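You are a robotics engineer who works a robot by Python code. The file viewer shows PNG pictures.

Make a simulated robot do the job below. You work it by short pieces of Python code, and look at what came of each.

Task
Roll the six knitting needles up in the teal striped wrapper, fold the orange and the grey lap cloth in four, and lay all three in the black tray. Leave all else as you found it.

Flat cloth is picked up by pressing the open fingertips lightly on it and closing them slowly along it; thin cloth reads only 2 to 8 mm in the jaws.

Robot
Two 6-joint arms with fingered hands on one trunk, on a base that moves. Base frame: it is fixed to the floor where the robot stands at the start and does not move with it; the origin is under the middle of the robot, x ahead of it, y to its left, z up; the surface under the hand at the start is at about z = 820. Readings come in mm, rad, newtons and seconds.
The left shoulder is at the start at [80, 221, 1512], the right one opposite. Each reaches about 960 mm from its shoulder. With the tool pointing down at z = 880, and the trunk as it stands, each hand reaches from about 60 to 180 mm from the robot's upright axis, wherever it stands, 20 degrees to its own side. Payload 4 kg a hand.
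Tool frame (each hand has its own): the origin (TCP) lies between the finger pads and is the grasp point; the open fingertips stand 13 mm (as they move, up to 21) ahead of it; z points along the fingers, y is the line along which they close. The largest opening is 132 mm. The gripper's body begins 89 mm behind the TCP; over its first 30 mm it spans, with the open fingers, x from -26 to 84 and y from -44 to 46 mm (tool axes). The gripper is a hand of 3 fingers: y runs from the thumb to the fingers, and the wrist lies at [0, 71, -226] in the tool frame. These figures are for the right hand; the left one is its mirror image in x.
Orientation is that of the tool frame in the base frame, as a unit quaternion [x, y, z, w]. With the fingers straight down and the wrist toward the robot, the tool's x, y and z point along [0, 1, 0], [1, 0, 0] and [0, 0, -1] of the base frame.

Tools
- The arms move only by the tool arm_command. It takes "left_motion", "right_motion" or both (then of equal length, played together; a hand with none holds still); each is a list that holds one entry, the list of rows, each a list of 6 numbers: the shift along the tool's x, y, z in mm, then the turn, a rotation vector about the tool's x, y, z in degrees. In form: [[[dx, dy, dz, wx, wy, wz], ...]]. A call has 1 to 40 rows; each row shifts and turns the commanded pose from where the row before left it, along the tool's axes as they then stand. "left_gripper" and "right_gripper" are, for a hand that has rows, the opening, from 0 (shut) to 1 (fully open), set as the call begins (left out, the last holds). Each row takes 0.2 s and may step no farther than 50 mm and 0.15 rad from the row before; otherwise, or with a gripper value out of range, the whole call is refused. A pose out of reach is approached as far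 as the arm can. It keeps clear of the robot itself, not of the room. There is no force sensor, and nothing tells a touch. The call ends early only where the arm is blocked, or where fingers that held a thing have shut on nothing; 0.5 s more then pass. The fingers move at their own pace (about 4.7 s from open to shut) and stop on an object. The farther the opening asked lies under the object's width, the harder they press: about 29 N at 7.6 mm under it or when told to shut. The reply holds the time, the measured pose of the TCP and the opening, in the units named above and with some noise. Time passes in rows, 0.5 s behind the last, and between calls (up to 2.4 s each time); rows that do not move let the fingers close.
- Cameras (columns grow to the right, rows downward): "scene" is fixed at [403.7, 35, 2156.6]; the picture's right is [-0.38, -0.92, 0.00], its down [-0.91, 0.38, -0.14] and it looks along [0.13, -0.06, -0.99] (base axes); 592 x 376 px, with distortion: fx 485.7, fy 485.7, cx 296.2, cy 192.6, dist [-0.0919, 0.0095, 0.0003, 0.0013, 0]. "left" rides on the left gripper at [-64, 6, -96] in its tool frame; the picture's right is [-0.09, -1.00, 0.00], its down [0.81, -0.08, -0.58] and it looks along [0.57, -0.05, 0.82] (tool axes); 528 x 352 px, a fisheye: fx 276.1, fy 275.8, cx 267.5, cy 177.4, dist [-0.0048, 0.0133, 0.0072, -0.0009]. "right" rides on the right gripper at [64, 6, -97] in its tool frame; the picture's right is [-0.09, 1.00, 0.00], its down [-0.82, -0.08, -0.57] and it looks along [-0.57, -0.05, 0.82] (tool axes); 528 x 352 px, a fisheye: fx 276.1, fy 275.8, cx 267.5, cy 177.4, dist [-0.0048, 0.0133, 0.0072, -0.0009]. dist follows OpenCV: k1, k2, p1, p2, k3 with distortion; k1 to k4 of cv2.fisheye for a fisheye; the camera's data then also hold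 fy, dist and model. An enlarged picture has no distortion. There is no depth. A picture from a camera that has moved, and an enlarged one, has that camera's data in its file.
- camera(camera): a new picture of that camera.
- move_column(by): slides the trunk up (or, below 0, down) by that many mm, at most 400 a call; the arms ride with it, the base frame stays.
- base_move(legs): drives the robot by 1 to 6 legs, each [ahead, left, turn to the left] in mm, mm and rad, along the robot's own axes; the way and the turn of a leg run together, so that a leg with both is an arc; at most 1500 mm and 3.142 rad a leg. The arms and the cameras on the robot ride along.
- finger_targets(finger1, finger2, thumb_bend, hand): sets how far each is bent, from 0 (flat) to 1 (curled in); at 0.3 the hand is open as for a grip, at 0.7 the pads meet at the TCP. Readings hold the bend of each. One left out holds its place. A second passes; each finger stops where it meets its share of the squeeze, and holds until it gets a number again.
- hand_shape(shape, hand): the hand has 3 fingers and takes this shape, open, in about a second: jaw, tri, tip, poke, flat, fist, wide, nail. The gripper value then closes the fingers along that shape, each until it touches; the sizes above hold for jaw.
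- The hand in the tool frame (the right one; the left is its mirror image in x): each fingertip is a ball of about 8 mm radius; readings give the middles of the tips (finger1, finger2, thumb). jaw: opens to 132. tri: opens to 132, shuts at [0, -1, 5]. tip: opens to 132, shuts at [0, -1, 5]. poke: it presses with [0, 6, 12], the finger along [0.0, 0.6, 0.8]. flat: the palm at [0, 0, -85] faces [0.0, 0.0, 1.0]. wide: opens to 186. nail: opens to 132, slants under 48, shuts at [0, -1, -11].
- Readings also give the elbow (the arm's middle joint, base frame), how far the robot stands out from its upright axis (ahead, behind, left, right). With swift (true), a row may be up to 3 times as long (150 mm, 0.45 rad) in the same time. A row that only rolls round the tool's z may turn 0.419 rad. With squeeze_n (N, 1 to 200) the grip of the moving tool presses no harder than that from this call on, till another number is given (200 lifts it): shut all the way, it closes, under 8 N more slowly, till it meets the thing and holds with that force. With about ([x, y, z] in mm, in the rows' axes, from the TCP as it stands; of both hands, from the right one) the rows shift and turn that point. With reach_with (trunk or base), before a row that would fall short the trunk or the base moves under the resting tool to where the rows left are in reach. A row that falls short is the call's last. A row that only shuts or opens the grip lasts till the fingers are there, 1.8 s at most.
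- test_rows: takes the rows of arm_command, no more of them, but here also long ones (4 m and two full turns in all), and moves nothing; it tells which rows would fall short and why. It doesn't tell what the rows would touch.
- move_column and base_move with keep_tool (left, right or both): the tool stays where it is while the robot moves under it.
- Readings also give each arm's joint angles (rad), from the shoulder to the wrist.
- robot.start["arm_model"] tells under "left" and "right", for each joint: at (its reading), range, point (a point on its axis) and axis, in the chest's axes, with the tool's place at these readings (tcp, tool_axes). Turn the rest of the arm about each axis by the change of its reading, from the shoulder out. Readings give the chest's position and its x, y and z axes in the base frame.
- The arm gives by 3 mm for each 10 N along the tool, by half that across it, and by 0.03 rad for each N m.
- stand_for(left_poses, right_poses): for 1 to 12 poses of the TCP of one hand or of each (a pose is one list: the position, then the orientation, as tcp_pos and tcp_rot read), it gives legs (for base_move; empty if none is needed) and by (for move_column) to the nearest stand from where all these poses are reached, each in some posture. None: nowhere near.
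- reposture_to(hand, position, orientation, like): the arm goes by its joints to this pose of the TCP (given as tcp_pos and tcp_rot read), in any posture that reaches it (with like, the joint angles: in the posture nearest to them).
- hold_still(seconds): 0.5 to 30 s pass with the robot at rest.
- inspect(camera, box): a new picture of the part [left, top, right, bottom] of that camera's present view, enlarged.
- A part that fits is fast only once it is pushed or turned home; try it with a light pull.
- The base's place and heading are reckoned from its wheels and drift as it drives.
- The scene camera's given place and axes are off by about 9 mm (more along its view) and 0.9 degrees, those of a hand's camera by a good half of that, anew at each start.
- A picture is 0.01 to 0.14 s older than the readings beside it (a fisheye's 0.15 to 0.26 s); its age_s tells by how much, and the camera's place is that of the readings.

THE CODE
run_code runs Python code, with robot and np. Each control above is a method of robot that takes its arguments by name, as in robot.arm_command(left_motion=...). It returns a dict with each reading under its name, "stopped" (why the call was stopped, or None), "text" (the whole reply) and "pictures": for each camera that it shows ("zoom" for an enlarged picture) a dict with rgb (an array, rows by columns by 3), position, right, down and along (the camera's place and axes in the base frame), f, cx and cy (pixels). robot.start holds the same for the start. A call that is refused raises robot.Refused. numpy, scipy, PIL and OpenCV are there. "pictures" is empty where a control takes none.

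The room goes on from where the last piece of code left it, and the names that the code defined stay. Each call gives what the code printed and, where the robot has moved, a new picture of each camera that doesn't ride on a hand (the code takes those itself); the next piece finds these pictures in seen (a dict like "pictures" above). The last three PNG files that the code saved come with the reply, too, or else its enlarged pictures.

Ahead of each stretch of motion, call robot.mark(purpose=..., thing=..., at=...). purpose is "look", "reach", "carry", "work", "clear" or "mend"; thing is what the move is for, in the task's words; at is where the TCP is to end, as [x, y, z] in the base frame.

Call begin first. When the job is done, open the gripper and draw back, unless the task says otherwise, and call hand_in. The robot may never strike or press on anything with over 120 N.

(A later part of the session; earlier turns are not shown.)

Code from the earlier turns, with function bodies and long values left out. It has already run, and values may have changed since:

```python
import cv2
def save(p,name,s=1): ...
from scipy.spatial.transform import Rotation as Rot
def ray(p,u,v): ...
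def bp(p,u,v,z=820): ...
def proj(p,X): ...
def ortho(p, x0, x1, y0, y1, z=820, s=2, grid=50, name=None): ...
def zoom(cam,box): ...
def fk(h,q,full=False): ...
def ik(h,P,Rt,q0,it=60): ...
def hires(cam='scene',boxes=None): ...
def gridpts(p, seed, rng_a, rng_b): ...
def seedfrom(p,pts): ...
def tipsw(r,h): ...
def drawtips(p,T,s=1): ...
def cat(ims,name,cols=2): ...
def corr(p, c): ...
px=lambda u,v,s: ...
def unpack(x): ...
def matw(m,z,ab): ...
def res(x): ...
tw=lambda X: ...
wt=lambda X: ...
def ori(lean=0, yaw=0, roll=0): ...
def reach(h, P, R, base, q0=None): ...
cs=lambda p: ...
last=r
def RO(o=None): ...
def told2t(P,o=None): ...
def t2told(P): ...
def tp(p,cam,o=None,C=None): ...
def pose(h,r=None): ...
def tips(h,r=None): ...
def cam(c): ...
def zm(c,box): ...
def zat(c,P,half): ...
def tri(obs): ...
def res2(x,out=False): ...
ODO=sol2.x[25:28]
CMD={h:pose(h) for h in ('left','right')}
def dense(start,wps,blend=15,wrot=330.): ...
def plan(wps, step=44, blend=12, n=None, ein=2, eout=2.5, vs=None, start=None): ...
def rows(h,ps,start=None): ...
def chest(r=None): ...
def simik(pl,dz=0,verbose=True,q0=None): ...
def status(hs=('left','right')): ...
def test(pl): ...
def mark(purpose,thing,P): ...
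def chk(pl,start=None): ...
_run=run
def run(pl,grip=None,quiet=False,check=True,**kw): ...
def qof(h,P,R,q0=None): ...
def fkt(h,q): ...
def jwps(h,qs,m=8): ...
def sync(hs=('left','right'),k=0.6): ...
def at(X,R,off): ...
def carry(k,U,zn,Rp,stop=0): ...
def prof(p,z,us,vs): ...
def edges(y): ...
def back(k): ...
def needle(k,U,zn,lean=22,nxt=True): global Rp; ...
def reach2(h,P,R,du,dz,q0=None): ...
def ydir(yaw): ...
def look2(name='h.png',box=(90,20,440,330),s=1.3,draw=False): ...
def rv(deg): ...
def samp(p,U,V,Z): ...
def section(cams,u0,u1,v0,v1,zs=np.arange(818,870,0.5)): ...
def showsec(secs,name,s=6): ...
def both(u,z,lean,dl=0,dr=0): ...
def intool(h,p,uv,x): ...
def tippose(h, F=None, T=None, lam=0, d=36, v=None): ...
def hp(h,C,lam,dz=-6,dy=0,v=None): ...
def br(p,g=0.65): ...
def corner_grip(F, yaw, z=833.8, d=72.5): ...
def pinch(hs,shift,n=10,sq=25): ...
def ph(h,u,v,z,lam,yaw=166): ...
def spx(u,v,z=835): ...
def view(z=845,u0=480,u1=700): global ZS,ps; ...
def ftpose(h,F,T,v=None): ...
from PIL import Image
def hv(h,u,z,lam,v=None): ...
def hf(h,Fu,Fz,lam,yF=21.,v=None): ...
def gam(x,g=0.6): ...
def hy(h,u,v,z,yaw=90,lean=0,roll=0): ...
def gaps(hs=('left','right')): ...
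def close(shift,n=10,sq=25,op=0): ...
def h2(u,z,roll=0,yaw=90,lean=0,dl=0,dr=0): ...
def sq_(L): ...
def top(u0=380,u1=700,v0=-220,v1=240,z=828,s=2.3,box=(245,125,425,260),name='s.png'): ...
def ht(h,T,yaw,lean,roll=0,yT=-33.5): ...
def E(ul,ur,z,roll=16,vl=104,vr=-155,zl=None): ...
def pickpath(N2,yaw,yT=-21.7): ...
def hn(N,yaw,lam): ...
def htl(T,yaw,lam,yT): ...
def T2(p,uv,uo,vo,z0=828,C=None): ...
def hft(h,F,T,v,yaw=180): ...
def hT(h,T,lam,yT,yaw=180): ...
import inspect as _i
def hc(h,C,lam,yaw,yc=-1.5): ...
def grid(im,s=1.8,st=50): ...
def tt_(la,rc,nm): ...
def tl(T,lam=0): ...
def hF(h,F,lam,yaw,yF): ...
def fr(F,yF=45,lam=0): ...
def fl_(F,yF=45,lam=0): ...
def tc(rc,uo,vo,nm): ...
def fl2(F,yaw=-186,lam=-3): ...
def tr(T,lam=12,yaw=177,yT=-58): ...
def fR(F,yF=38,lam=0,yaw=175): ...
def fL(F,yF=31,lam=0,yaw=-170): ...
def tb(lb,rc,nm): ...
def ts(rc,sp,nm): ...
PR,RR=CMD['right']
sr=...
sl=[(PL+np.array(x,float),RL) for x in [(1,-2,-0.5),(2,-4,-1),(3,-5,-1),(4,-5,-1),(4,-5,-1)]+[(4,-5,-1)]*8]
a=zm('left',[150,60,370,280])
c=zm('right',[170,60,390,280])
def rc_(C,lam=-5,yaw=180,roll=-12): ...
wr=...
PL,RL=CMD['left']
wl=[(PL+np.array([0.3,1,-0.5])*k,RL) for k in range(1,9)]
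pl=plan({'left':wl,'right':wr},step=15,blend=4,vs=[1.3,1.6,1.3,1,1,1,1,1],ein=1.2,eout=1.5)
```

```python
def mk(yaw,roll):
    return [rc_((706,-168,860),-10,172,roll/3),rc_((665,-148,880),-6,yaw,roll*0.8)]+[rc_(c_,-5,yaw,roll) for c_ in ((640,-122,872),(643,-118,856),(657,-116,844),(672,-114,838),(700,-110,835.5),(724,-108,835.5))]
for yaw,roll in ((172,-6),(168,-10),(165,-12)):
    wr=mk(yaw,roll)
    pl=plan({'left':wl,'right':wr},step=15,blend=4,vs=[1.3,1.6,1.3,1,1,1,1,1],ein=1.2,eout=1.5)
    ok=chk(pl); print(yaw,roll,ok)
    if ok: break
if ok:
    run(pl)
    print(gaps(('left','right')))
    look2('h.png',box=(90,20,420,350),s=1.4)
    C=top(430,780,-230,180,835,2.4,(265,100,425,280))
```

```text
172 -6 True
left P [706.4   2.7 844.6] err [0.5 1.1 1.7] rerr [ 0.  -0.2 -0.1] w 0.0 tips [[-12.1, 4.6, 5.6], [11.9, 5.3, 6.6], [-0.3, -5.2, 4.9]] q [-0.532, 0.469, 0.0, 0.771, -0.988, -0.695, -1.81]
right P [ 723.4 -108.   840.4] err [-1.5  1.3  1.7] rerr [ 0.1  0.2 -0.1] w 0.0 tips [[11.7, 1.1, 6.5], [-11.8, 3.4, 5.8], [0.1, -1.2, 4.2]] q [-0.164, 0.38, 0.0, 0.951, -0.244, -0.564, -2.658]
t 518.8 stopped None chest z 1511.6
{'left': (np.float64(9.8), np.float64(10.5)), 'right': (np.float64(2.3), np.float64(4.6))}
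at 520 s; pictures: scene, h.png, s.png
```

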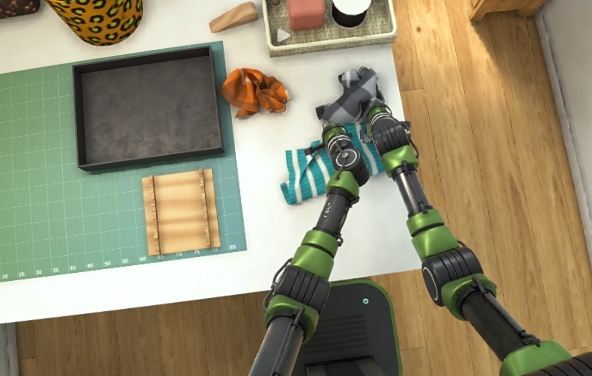

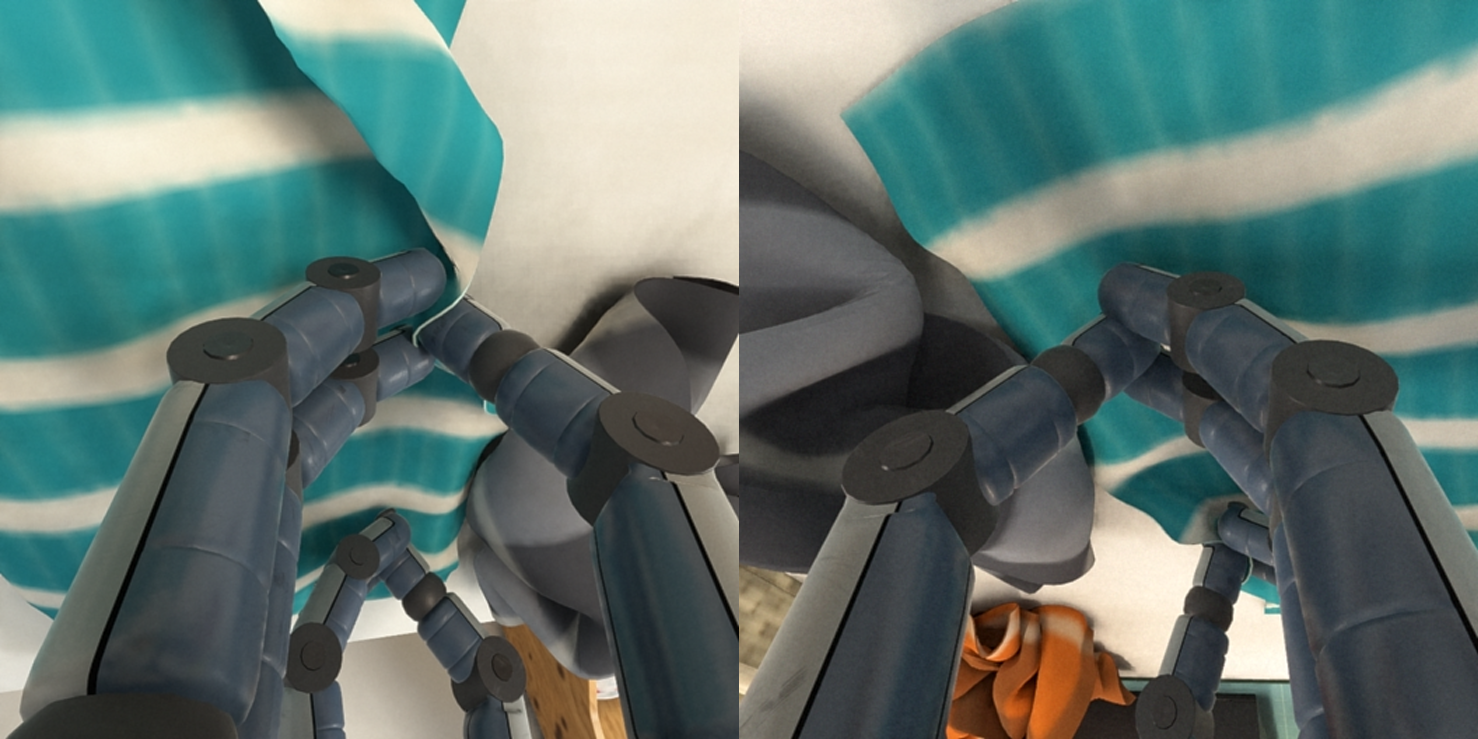

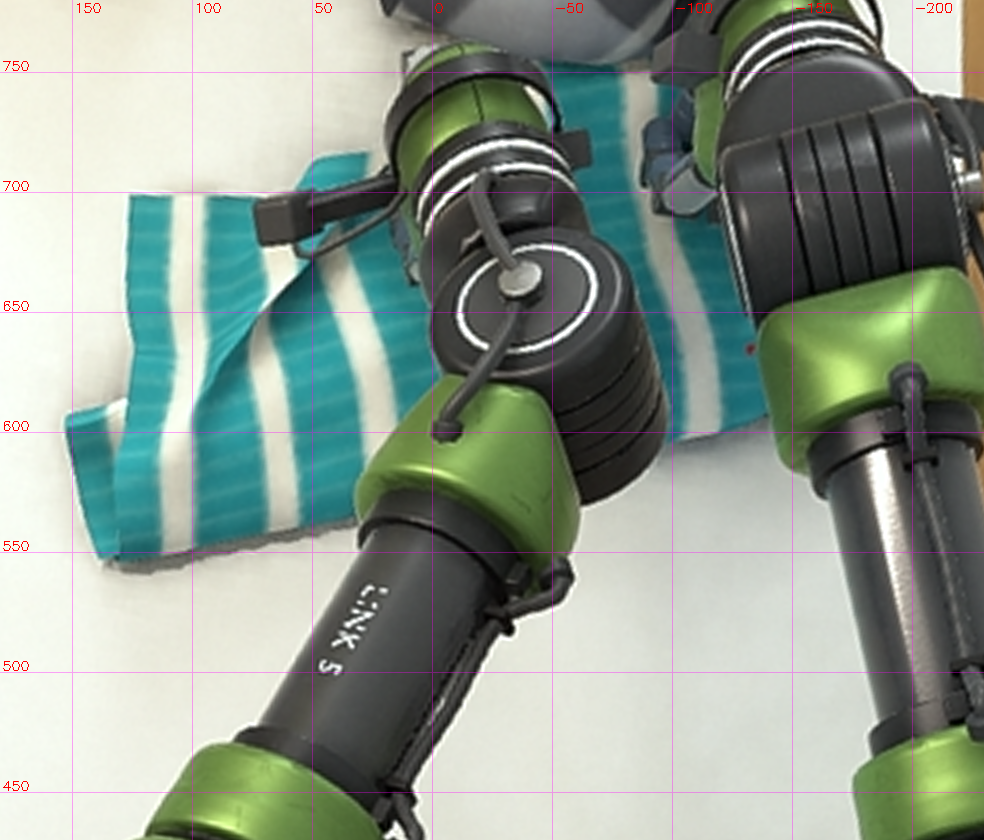

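```python
F0=CMD['left'][0]+CMD['left'][1]@np.array([0,5,5.5]); print(F0)
sl=[hF('left',F0+np.array(x,float),-14,-170,yF) for x,yF in [((0,0,0),5),((1,0,-1),7),((3,0,-2),10),((7,1,-3),13),((12,2,-3),15),((14,2,0),17)]]
PR,RR=CMD['right']
sr=[(PR+np.array([-k*1.0,0,k*2.0]),RR) for k in range(1,7)]
st={'left':sl[-1],'right':sr[-1]}
pl=plan({'left':[hy('left',708,20,872,170,-12),hy('left',625,70,910,170,0),hy('left',600,74,910,169,0)],
         'right':[hy('right',705,-108,880,175,-3),hy('right',660,-108,912,182,0),hy('right',640,-108,912,184,0)]},step=26,blend=8,start=st,ein=1)
mark('clear','the teal wrapper, loose end',pl['left'][-1][0])
pl={'left':sl+pl['left'],'right':sr+pl['right']}
run(pl,{'left':84,'right':84},squeeze_n=25)
look2('h.png',box=(60,0,412,352),s=1.4)
C=top(430,800,-230,180,835,2.4,(265,100,425,280))
```

```text
[702.451   0.951 836.36 ]
left P [601.   75.6 911.7] err [1.  1.6 1.7] rerr [-0.  -0.3 -0.2] w 84.6 tips [[-12.4, 50.6, 5.6], [11.8, 50.7, 4.7], [0.3, -50.7, 3.9]] q [-0.436, 0.126, 0.0, 1.538, -0.443, -1.101, -2.421]
right P [ 639.6 -106.6  913.5] err [-0.4  1.4  1.5] rerr [ 0.3  0.1 -0.2] w 83.4 tips [[12.1, 50.7, 5.3], [-11.7, 49.8, 5.9], [0.2, -50.5, 4.2]] q [-0.197, 0.15, 0.0, 1.513, -0.091, -0.969, -2.993]
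t 524.1 stopped None chest z 1511.6
at 524 s; pictures: scene, h.png, s.png
```

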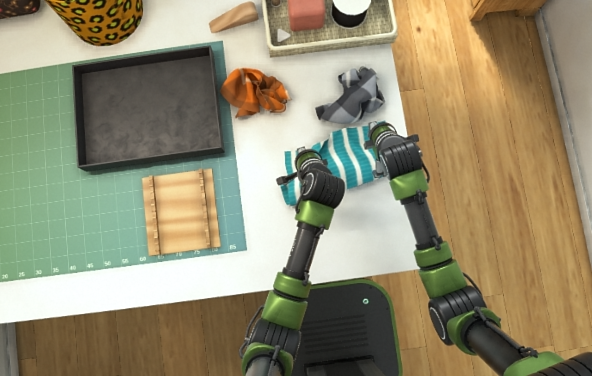

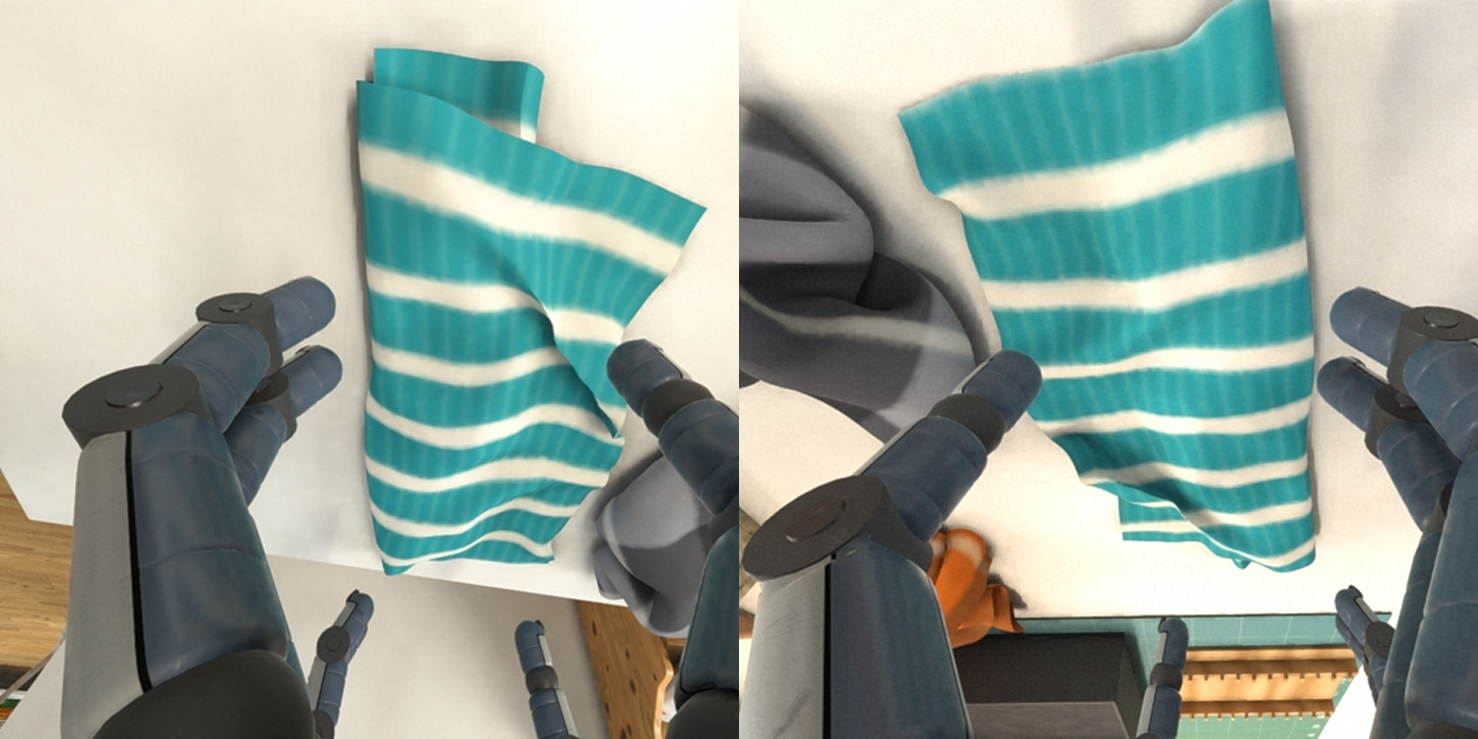

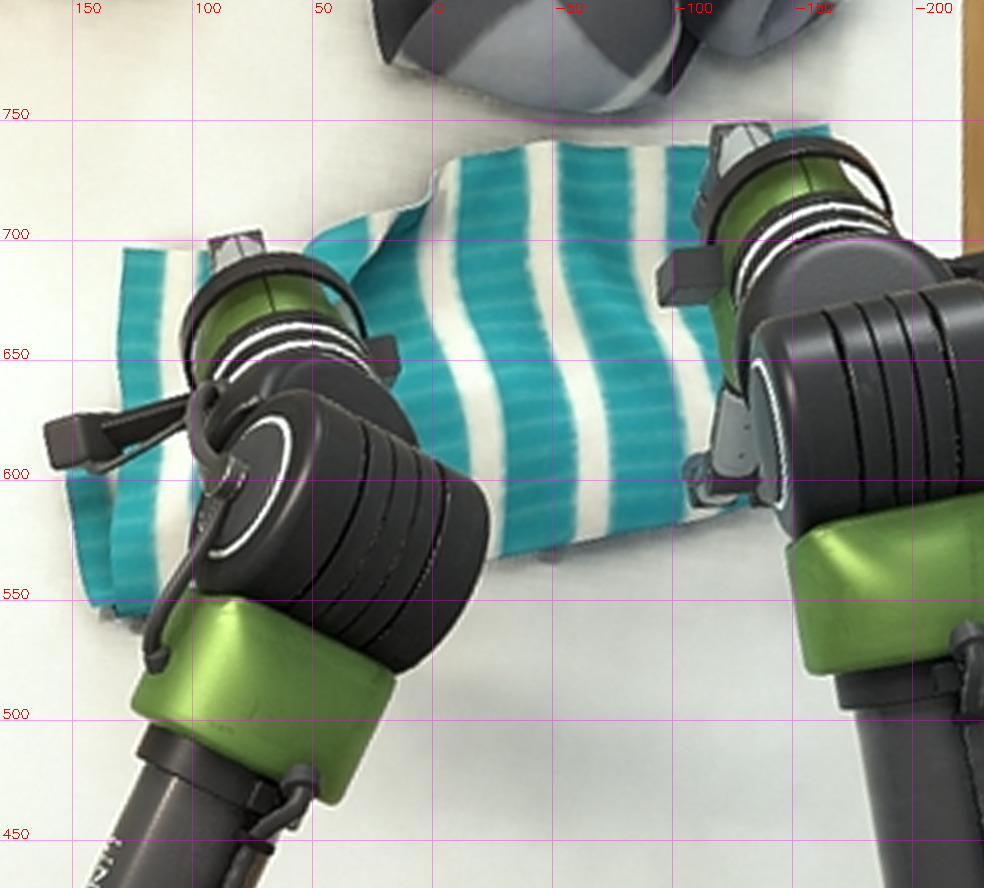

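```python
pL=zm('left',[200,20,420,300]); pR=zm('right',[110,10,380,300]); Cs=zm('scene',[280,118,400,210])
def stripe_mask(im):
    im=np.array(im).astype(float); return im[...,0]/np.maximum(im[...,1],1)
def prof(v,pa,pb,u0,u1,hw=16):
    out=[]
    vs=np.linspace(v-hw,v+hw,65)
    A=stripe_mask(pa['rgb']).astype(np.float32); B=stripe_mask(pb['rgb']).astype(np.float32)
    for u in np.arange(u0,u1,6):
        best=(1e9,0)
        for z in np.arange(820,872,1.0):
            P=np.c_[np.full(65,u),vs,np.full(65,z)]
            xa=proj(pa,P).astype(np.float32); xb=proj(pb,P).astype(np.float32)
            a_=cv2.remap(A,xa[:,0][None],xa[:,1][None],cv2.INTER_LINEAR)[0]; b_=cv2.remap(B,xb[:,0][None],xb[:,1][None],cv2.INTER_LINEAR)[0]
            e=np.mean(((a_>0.65)*1.-(b_>0.65))**2)
            if e<best[0]: best=(e,z)
        out.append((int(u),int(best[1]),round(best[0],2)))
    return out
print('v=-105',prof(-105,pL,pR,576,740,24))
print('v=-60',prof(-60,pL,pR,570,740,24))
print('v=-15',prof(-15,pL,pR,562,730,24))
print('v=35',prof(35,pL,pR,556,700,24))
print('v=70',prof(70,pL,pR,550,700,24))
cat([pL['rgb'],pR['rgb'],Cs['rgb']],'z.png',3)
```

```text
v=-105 [(576, 835, np.float64(0.0)), (582, 851, np.float64(0.0)), (588, 871, np.float64(0.05)), (594, 841, np.float64(0.03)), (600, 843, np.float64(0.05)), (606, 845, np.float64(0.05)), (612, 846, np.float64(0.06)), (618, 847, np.float64(0.08)), (624, 847, np.float64(0.05)), (630, 847, np.float64(0.02)), (636, 846, np.float64(0.03)), (642, 847, np.float64(0.06)), (648, 845, np.float64(0.06)), (654, 842, np.float64(0.09)), (660, 839, np.float64(0.06)), (666, 834, np.float64(0.06)), (672, 847, np.float64(0.05)), (678, 846, np.float64(0.05)), (684, 845, np.float64(0.03)), (690, 845, np.float64(0.05)), (696, 822, np.float64(0.03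)), (702, 822, np.float64(0.06)), (708, 823, np.float64(0.03)), (714, 823, np.float64(0.0)), (720, 823, np.float64(0.03)), (726, 851, np.float64(0.0)), (732, 841, np.float64(0.0)), (738, 829, np.float64(0.0))]
v=-60 [(570, 847, np.float64(0.0)), (576, 871, np.float64(0.03)), (582, 839, np.float64(0.02)), (588, 841, np.float64(0.03)), (594, 843, np.float64(0.03)), (600, 844, np.float64(0.03)), (606, 844, np.float64(0.03)), (612, 844, np.float64(0.05)), (618, 844, np.float64(0.02)), (624, 842, np.float64(0.03)), (630, 839, np.float64(0.05)), (636, 837, np.float64(0.05)), (642, 835, np.float64(0.08)), (648, 871, np.float64(0.09)), (654, 854, np.float64(0.05)), (660, 851, np.float64(0.06)), (666, 849, np.float64(0.08)), (672, 863, np.float64(0.11)), (678, 864, np.float64(0.08)), (684, 848, np.float64(0.09)), (690, 848, np.float64(0.11)), (696, 847, np.float64(0.09)), (702, 847, np.float64(0.08)), (708, 847, np.float64(0.08)), (714, 870, np.float64(0.0)), (720, 861, np.float64(0.0)), (726, 851, np.float64(0.0)), (732, 841, np.float64(0.0)), (738, 831, np.float64(0.0))]
v=-15 [(562, 820, np.float64(0.0)), (568, 868, np.float64(0.0)), (574, 833, np.float64(0.11)), (580, 838, np.float64(0.11)), (586, 838, np.float64(0.09)), (592, 862, np.float64(0.05)), (598, 842, np.float64(0.03)), (604, 844, np.float64(0.03)), (610, 844, np.float64(0.0)), (616, 864, np.float64(0.05)), (622, 844, np.float64(0.11)), (628, 862, np.float64(0.14)), (634, 839, np.float64(0.15)), (640, 839, np.float64(0.11)), (646, 835, np.float64(0.09)), (652, 834, np.float64(0.08)), (658, 866, np.float64(0.09)), (664, 825, np.float64(0.11)), (670, 822, np.float64(0.08)), (676, 820, np.float64(0.03)), (682, 820, np.float64(0.03)), (688, 820, np.float64(0.03)), (694, 820, np.float64(0.03)), (700, 821, np.float64(0.02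)), (706, 871, np.float64(0.0)), (712, 859, np.float64(0.0)), (718, 857, np.float64(0.0)), (724, 852, np.float64(0.0))]
v=35 [(556, 832, np.float64(0.0)), (562, 869, np.float64(0.0)), (568, 838, np.float64(0.12)), (574, 839, np.float64(0.06)), (580, 840, np.float64(0.06)), (586, 840, np.float64(0.06)), (592, 840, np.float64(0.06)), (598, 841, np.float64(0.08)), (604, 843, np.float64(0.06)), (610, 863, np.float64(0.05)), (616, 843, np.float64(0.03)), (622, 842, np.float64(0.05)), (628, 840, np.float64(0.05)), (634, 837, np.float64(0.05)), (640, 835, np.float64(0.06)), (646, 831, np.float64(0.06)), (652, 828, np.float64(0.17)), (658, 845, np.float64(0.14)), (664, 846, np.float64(0.14)), (670, 847, np.float64(0.12)), (676, 847, np.float64(0.06)), (682, 847, np.float64(0.25)), (688, 860, np.float64(0.17)), (694, 858, np.float64(0.09))]
v=70 [(550, 847, np.float64(0.0)), (556, 837, np.float64(0.09)), (562, 839, np.float64(0.17)), (568, 840, np.float64(0.14)), (574, 865, np.float64(0.15)), (580, 842, np.float64(0.18)), (586, 841, np.float64(0.2)), (592, 844, np.float64(0.17)), (598, 842, np.float64(0.12)), (604, 843, np.float64(0.06)), (610, 843, np.float64(0.03)), (616, 842, np.float64(0.02)), (622, 840, np.float64(0.09)), (628, 837, np.float64(0.26)), (634, 871, np.float64(0.38)), (640, 867, np.float64(0.29)), (646, 820, np.float64(0.35)), (652, 847, np.float64(0.31)), (658, 846, np.float64(0.23)), (664, 846, np.float64(0.25)), (670, 865, np.float64(0.03)), (676, 867, np.float64(0.02)), (682, 869, np.float64(0.02)), (688, 856, np.float64(0.0)), (694, 838, np.float64(0.0))]
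at 524 s; pictures: z.png
```

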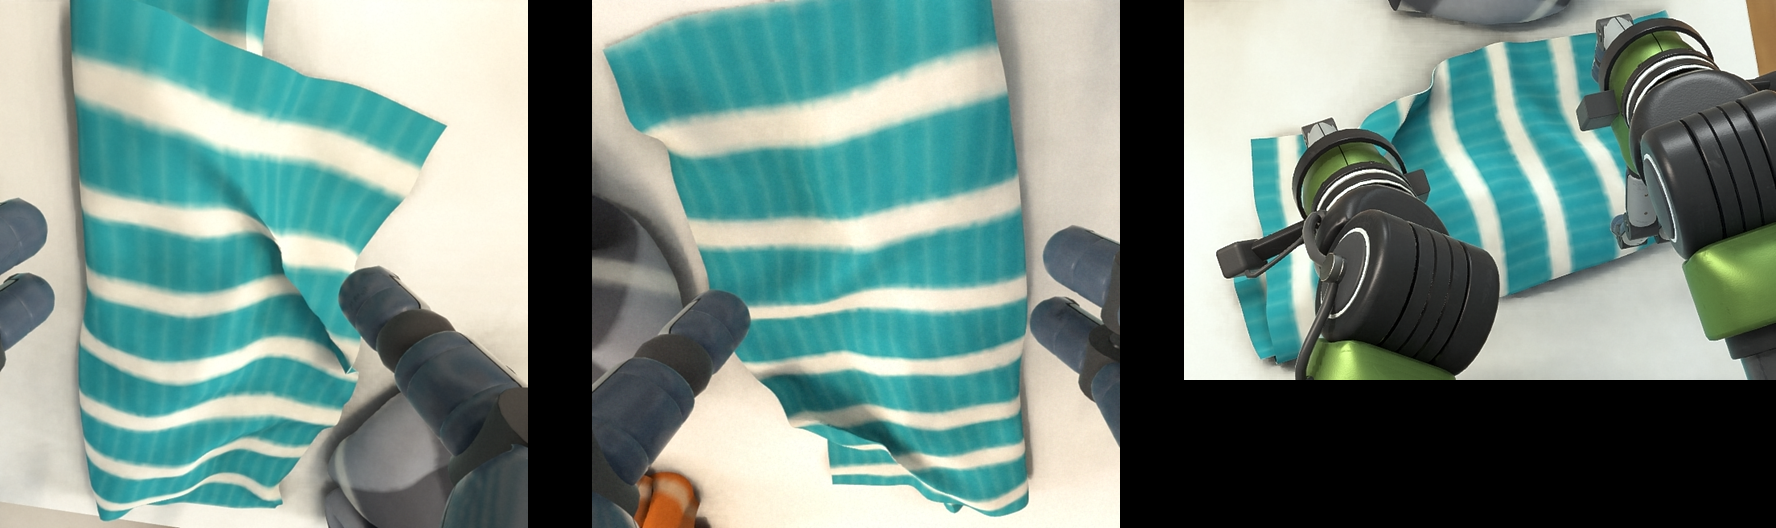

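```python
gL=hy('left',592.5,58,832.2,170.5,0); gR=hy('right',620,-103,832.2,184,0)
mark('reach','the rolled wrapper with the needles',gL[0])
pl=plan({'left':[(gL[0]+[0,0,34],gL[1]),gL],'right':[(gR[0]+[0,0,34],gR[1]),gR]},step=20,blend=6,vs=[1,0.6])
print(len(pl['left']))
run(pl,{'left':81,'right':81})
print(tips('left'),tips('right'))
look2('h.png',box=(110,20,440,350),s=1.4)
```

```text
8
left P [593.1  59.7 834.6] err [0.6 1.7 2.4] rerr [-0.  -0.3  0.1] w 81.0 tips [[-12.6, 47.7, 5.8], [12.4, 47.5, 5.4], [-0.2, -49.8, 4.5]] q [-0.473, 0.155, 0.0, 1.272, -0.52, -0.904, -2.276]
right P [ 619.8 -101.5  834.5] err [-0.2  1.5  2.3] rerr [ 0.4 -0.  -0.3] w 79.8 tips [[11.4, 49.7, 5.1], [-12.5, 48.1, 5.9], [-0.4, -50.1, 4.1]] q [-0.218, 0.129, 0.0, 1.307, -0.129, -0.744, -2.932]
t 526.4 stopped None chest z 1511.6
[[543.956  64.191 828.579]
 [548.302  39.571 829.01 ]
 [642.155  68.152 830.315]] [[ 570.967 -116.035  829.285]
 [ 571.021  -92.076  828.658]
 [ 669.797  -97.825  830.436]]
at 527 s; pictures: scene, h.png
```

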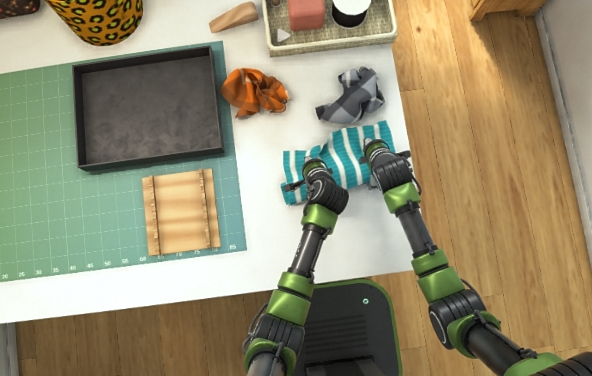

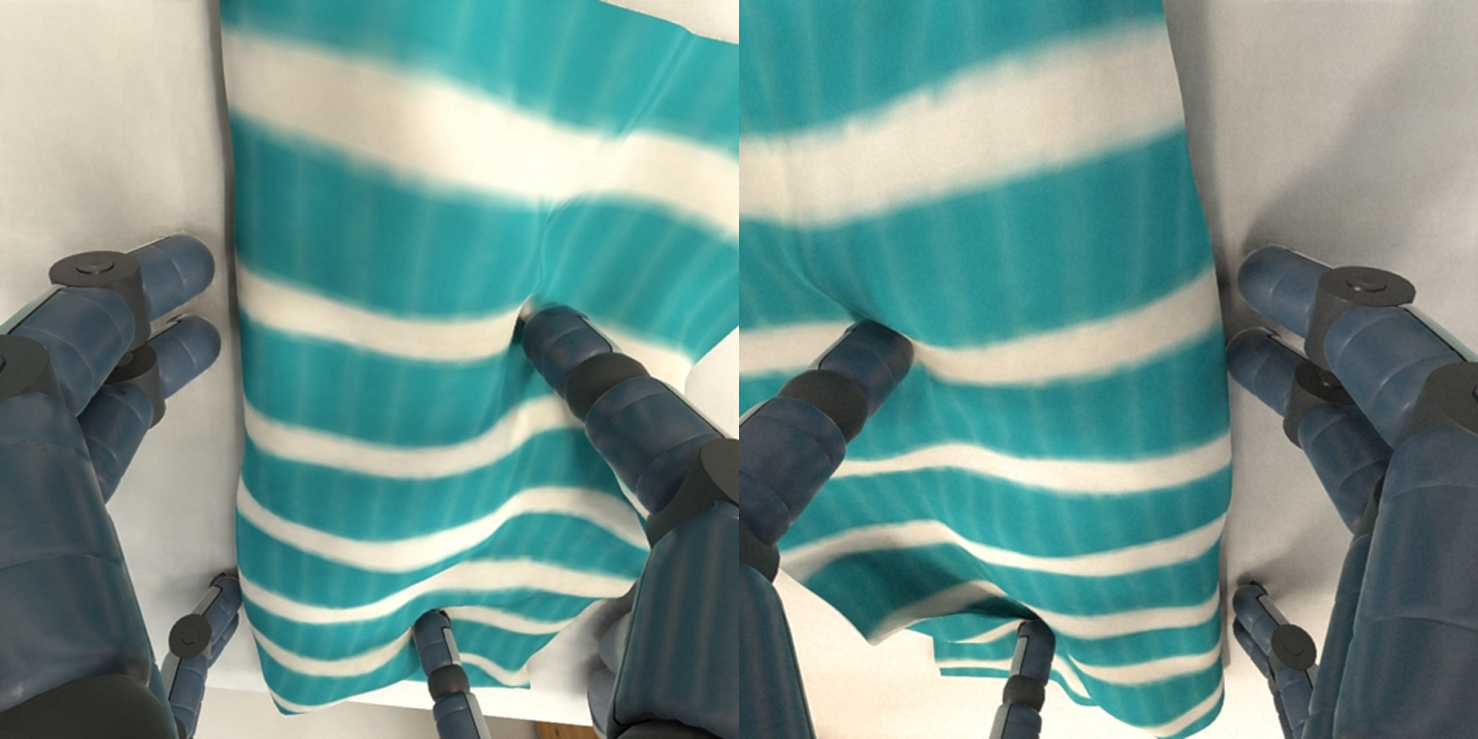

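```python
mark('reach','the rolled wrapper with the needles',CMD['left'][0])
close({'left':(0,0,0),'right':(0,0,0)},n=15,sq=25)
print(tips('left'),tips('right'))
look2('h.png',box=(110,20,440,350),s=1.4)
C=top(430,800,-230,180,840,2.4,(265,100,425,280))
```

```text
left P [592.   59.6 834.2] err [-0.5  1.6  2. ] rerr [-0.  -0.3 -0.1] w 17.7 tips [[-11.8, 11.9, 3.9], [12.3, 13.8, 3.8], [-0.7, -14.3, 1.9]] q [-0.473, 0.154, 0.0, 1.274, -0.52, -0.901, -2.276]
right P [ 619.3 -101.4  835.9] err [-0.7  1.6  3.7] rerr [ 0.3  0.1 -0.2] w 15.0 tips [[11.9, 10.5, 5.1], [-11.8, 12.8, 5.0], [0.1, -15.0, 1.9]] q [-0.218, 0.129, 0.0, 1.312, -0.129, -0.75, -2.934]
t 532.5 stopped None chest z 1511.6
gaps {'left': (np.float64(26.2), np.float64(28.1)), 'right': (np.float64(25.5), np.float64(27.8))}
[[578.394  69.307 830.235]
 [580.453  45.22  830.355]
 [606.045  62.634 832.361]] [[ 609.596 -113.97   830.739]
 [ 605.734  -90.475  830.974]
 [ 634.263 -100.528  833.991]]
at 534 s; pictures: scene, h.png, s.png
```

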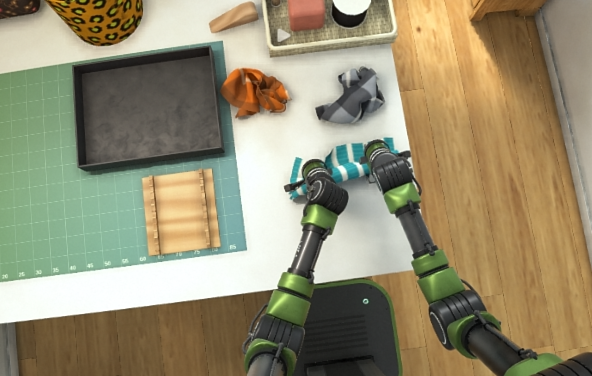

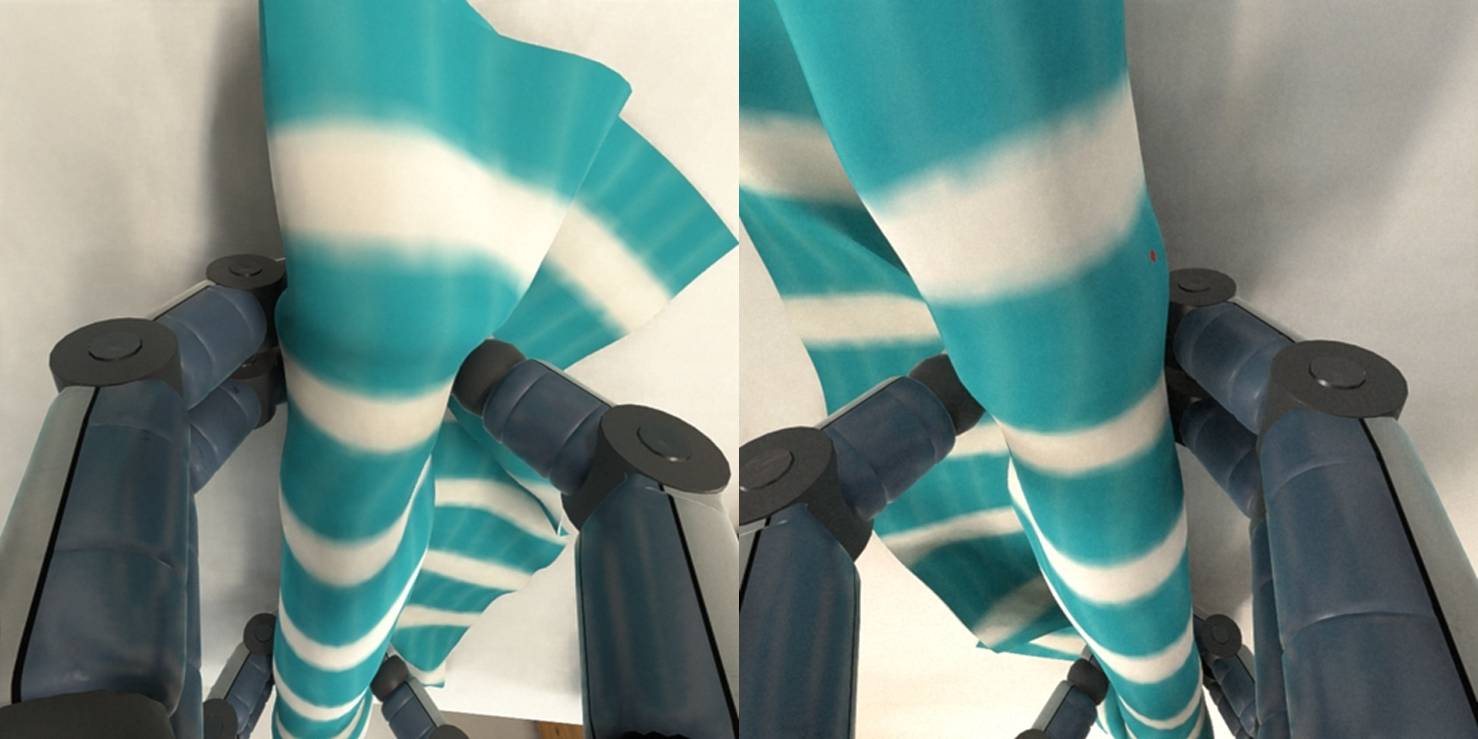

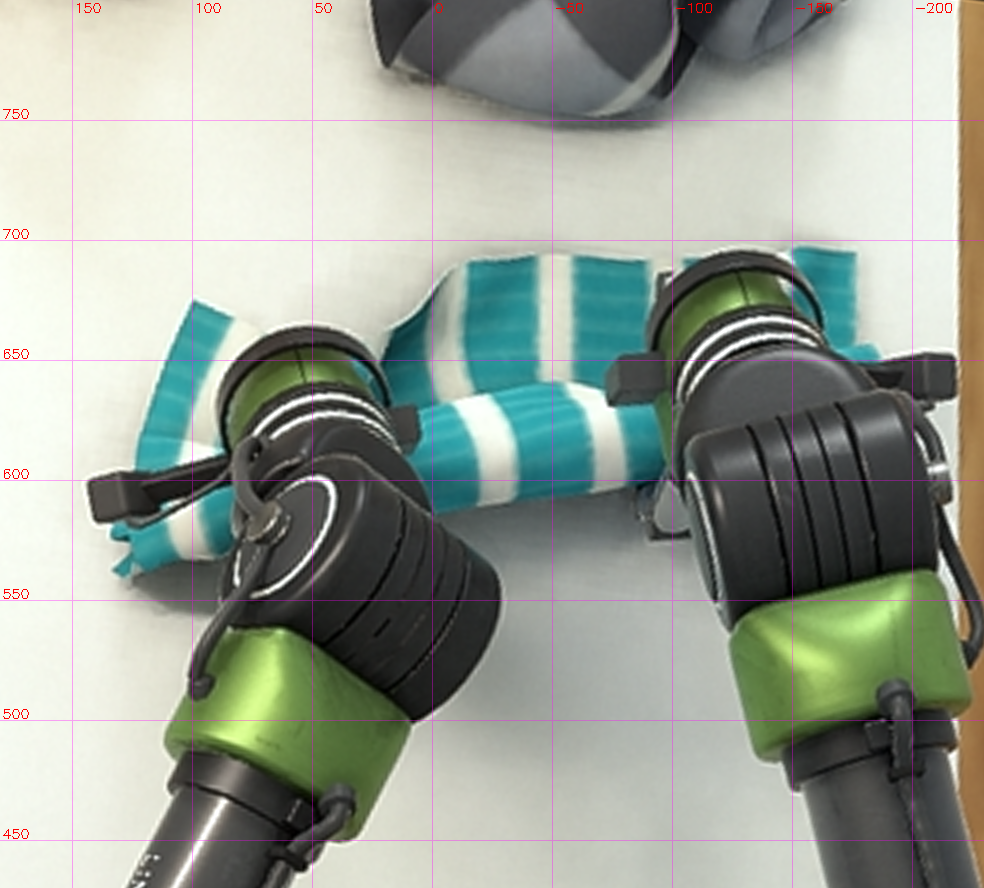

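```python
mark('carry','the rolled wrapper with the needles',CMD['left'][0]+[0,0,20])
close({'left':(0,0,22),'right':(0,0,22)},n=7,sq=25)
look2('h.png',box=(110,20,440,350),s=1.4)
```

```text
left P [592.6  59.6 855.6] err [0.1 1.6 1.4] rerr [-0.1 -0.2  0.1] w 16.8 tips [[-12.2, 13.1, 3.9], [12.2, 14.5, 4.0], [0.3, -11.7, 0.4]] q [-0.473, 0.14, 0.0, 1.356, -0.496, -0.962, -2.316]
right P [ 619.  -101.5  856.1] err [-1.   1.5  1.9] rerr [ 0.4 -0.  -0.2] w 12.6 tips [[11.6, 10.5, 4.8], [-11.8, 12.8, 5.0], [0.2, -16.0, 3.0]] q [-0.218, 0.113, 0.0, 1.391, -0.12, -0.813, -2.946]
t 536.1 stopped None chest z 1511.6
gaps {'left': (np.float64(24.8), np.float64(26.2)), 'right': (np.float64(26.5), np.float64(28.8))}
at 537 s; pictures: scene, h.png
```

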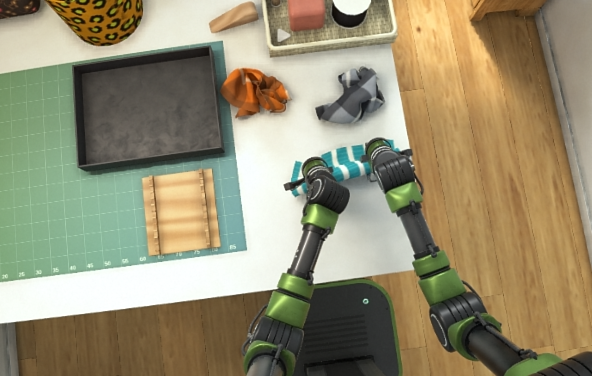

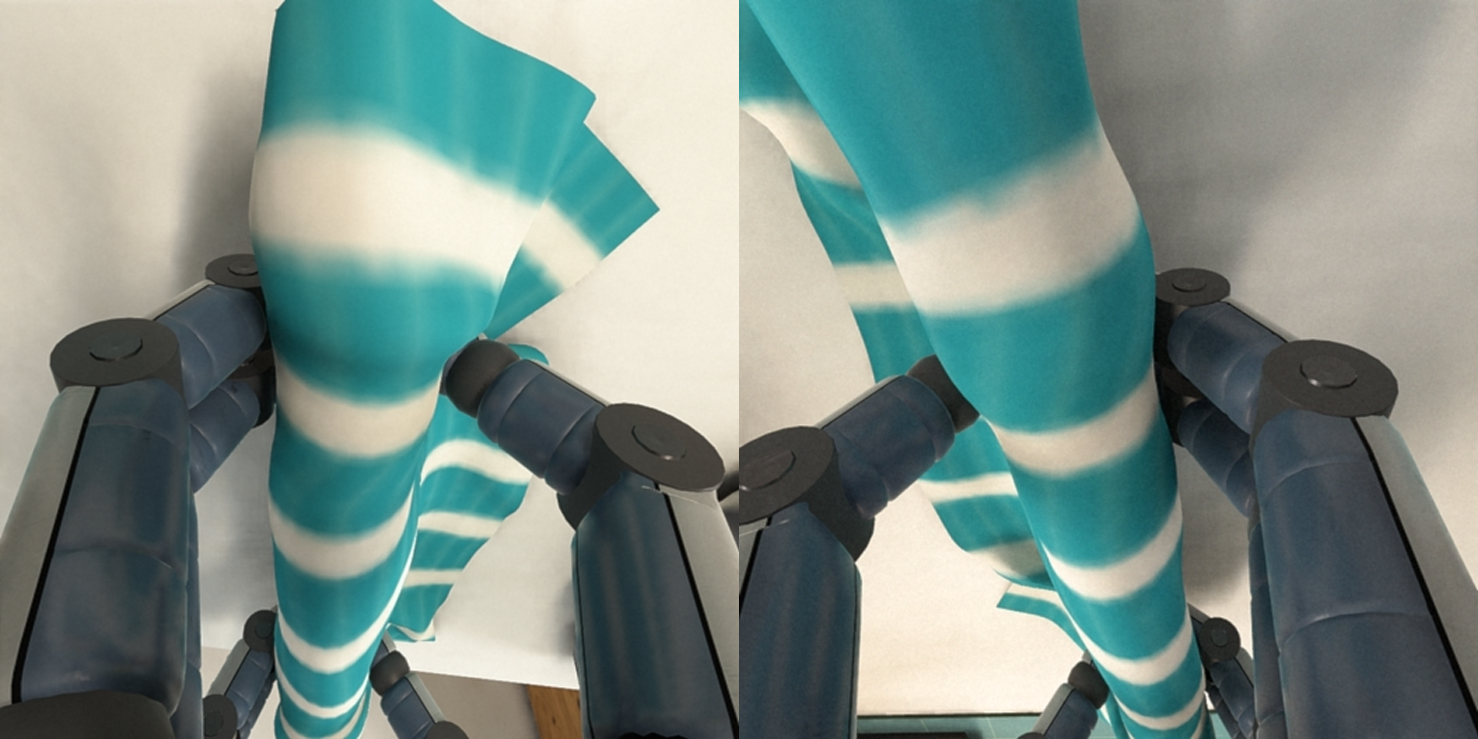

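```python
PL,RL=CMD['left']; PR,RR=CMD['right']; M=(PL+PR)/2; ang=np.degrees(np.arctan2(PR[0]-PL[0],PL[1]-PR[1])); print(ang,np.linalg.norm(PL-PR))
def rig(Mn,da,lam=0):
    Q=Rot.from_euler('y',-lam*-1,degrees=True).as_matrix()@Rot.from_euler('z',da,degrees=True).as_matrix()
    return (np.array(Mn,float)+Q@(PL-M),Q@RL),(np.array(Mn,float)+Q@(PR-M),Q@RR)
w=[rig(M+[0,3,50],-ang*0.2),rig([622,27,1060],-ang)]
pl=plan({'left':[x[0] for x in w],'right':[x[1] for x in w]},step=26,blend=12)
print(len(pl['left']),chk(pl))
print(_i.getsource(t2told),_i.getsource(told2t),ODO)
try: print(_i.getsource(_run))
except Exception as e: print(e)
```

```text
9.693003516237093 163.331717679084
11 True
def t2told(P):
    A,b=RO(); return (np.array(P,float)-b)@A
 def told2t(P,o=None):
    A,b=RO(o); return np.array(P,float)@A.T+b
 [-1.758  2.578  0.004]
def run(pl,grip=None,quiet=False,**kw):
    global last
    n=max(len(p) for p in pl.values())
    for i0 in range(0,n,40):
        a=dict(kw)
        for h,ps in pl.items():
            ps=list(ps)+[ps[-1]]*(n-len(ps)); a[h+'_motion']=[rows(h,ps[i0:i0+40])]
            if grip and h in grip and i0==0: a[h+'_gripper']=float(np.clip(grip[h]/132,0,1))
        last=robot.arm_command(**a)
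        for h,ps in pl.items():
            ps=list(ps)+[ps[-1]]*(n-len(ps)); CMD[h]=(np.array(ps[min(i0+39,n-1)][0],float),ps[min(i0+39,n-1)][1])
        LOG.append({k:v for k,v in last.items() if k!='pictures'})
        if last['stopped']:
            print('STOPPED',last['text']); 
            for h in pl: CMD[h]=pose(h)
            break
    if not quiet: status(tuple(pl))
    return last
at 539 s; pictures: scene
```

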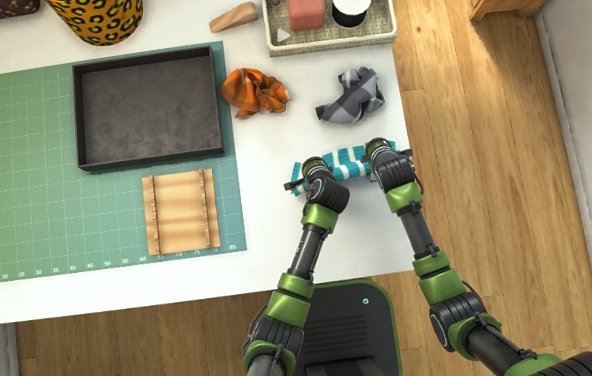

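```python
mark('carry','the rolled wrapper with the needles',[798,580,842])
run(pl)
print(gaps(('left','right')))
look2('h.png',box=(90,0,442,352),s=1.4)
print({k:last[k] for k in last if k not in ('pictures','text')}.keys())
print(last['text'][:1500])
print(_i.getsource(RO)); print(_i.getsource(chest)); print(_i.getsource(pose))
Cs=zm('scene',[40,20,440,376]); cat([Cs['rgb']],'s.png',1)
```

```text
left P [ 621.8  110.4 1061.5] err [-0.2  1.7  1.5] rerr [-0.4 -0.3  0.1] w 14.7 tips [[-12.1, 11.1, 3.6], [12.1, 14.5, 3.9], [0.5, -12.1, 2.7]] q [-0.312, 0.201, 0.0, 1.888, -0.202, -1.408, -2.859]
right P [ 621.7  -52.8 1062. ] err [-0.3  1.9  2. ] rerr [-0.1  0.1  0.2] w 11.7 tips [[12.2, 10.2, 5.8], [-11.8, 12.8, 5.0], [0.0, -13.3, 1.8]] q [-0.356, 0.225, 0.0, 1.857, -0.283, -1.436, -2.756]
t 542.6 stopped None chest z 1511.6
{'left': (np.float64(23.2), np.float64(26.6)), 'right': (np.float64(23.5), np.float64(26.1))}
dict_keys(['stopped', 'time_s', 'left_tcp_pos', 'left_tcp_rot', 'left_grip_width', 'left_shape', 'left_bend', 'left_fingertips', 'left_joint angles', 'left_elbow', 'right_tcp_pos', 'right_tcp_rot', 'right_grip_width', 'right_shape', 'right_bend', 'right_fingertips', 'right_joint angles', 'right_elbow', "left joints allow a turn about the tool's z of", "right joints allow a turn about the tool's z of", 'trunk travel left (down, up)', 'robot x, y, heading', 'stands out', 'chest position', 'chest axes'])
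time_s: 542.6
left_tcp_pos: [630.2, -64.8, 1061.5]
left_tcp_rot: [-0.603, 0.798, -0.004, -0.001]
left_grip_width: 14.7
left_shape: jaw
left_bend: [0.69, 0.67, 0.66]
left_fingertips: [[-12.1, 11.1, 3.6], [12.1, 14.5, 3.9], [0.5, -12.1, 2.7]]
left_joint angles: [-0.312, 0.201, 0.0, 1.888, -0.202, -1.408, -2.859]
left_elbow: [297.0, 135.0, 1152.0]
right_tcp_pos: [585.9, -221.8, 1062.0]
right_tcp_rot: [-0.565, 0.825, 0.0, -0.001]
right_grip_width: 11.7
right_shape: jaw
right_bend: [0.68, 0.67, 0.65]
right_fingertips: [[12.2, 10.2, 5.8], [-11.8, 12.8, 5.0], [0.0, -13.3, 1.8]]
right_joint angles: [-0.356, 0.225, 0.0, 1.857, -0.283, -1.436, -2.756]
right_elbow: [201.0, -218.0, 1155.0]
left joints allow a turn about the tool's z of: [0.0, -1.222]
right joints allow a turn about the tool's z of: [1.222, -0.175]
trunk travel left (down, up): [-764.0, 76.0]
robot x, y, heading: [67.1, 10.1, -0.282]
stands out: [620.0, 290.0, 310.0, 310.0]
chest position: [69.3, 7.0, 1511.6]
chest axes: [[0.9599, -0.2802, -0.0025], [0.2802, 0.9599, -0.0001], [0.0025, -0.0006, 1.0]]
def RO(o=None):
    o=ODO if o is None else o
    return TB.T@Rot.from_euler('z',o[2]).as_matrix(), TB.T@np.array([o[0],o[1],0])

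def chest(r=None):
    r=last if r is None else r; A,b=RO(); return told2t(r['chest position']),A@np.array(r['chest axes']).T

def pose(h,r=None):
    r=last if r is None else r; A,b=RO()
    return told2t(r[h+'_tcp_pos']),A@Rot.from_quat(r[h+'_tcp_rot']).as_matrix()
at 544 s; pictures: scene, h.png, s.png
```

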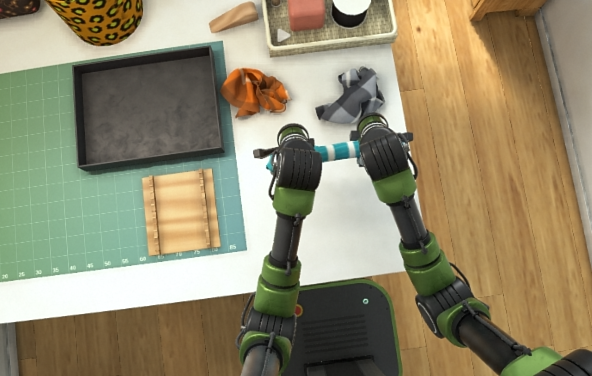

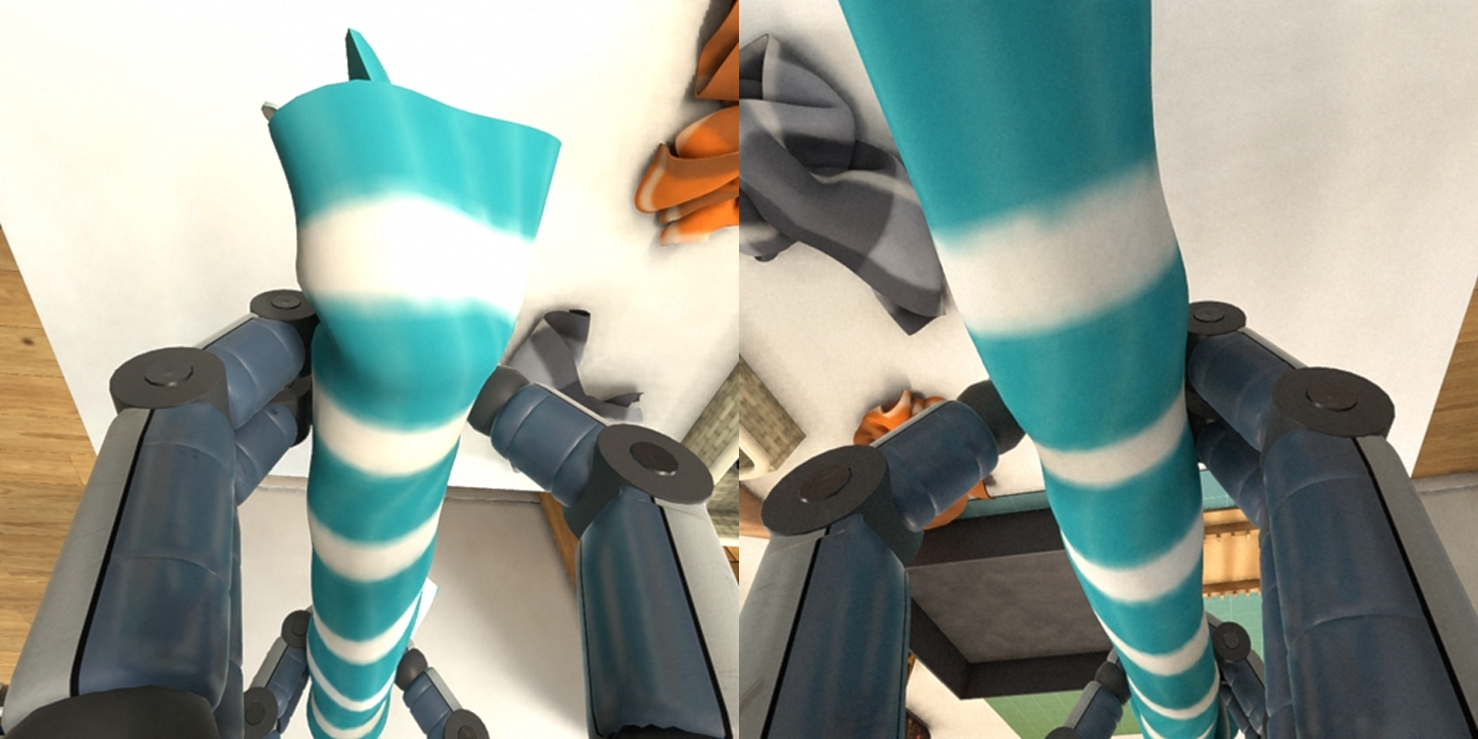

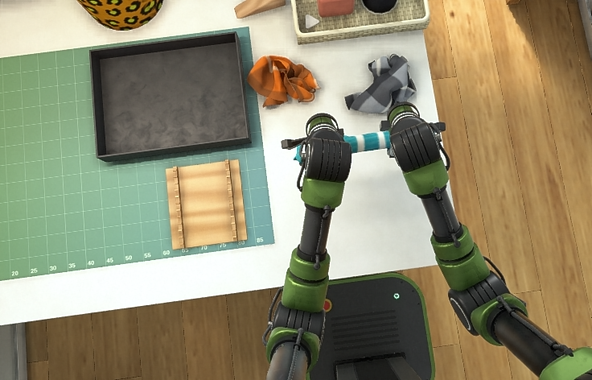

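```python
S=cam('scene')
for z in (0,300,600): print(z,[bp(S,x,y,z).round(0) for x,y in ((20,328),(25,372),(275,300),(395,283),(335,279))])
print(chest())
Ct=zm('scene',[60,35,240,185])
im=ortho(Ct,690,1060,270,730,z=875,s=2.2,grid=50); im2=ortho(Ct,690,1060,270,730,z=826,s=2.2,grid=50)
Image.fromarray(im).save('t1.png'); Image.fromarray(im2).save('t2.png')
Z=zm('scene',[0,240,300,376]); cat([Z['rgb']],'z.png',1)
```

```text
0 [array([ 265., 1399.,    0.]), array([  70., 1392.,    0.]), array([247., 248.,   0.]), array([ 247., -283.,    0.]), array([301., -24.,   0.])]
300 [array([ 280., 1224.,  300.]), array([ 113., 1218.,  300.]), array([265., 233., 300.]), array([ 265., -224.,  300.]), array([312.,  -1., 300.])]
600 [array([ 296., 1049.,  600.]), array([ 156., 1044.,  600.]), array([283., 218., 600.]), array([ 284., -165.,  600.]), array([323.,  22., 600.])]
(array([  62.428,   27.527, 1511.6  ]), array([[ 1.   ,  0.01 ,  0.003],
       [-0.01 ,  1.   ,  0.   ],
       [-0.002, -0.   ,  1.   ]]))
at 547 s; pictures: t1.png, t2.png, z.png
```

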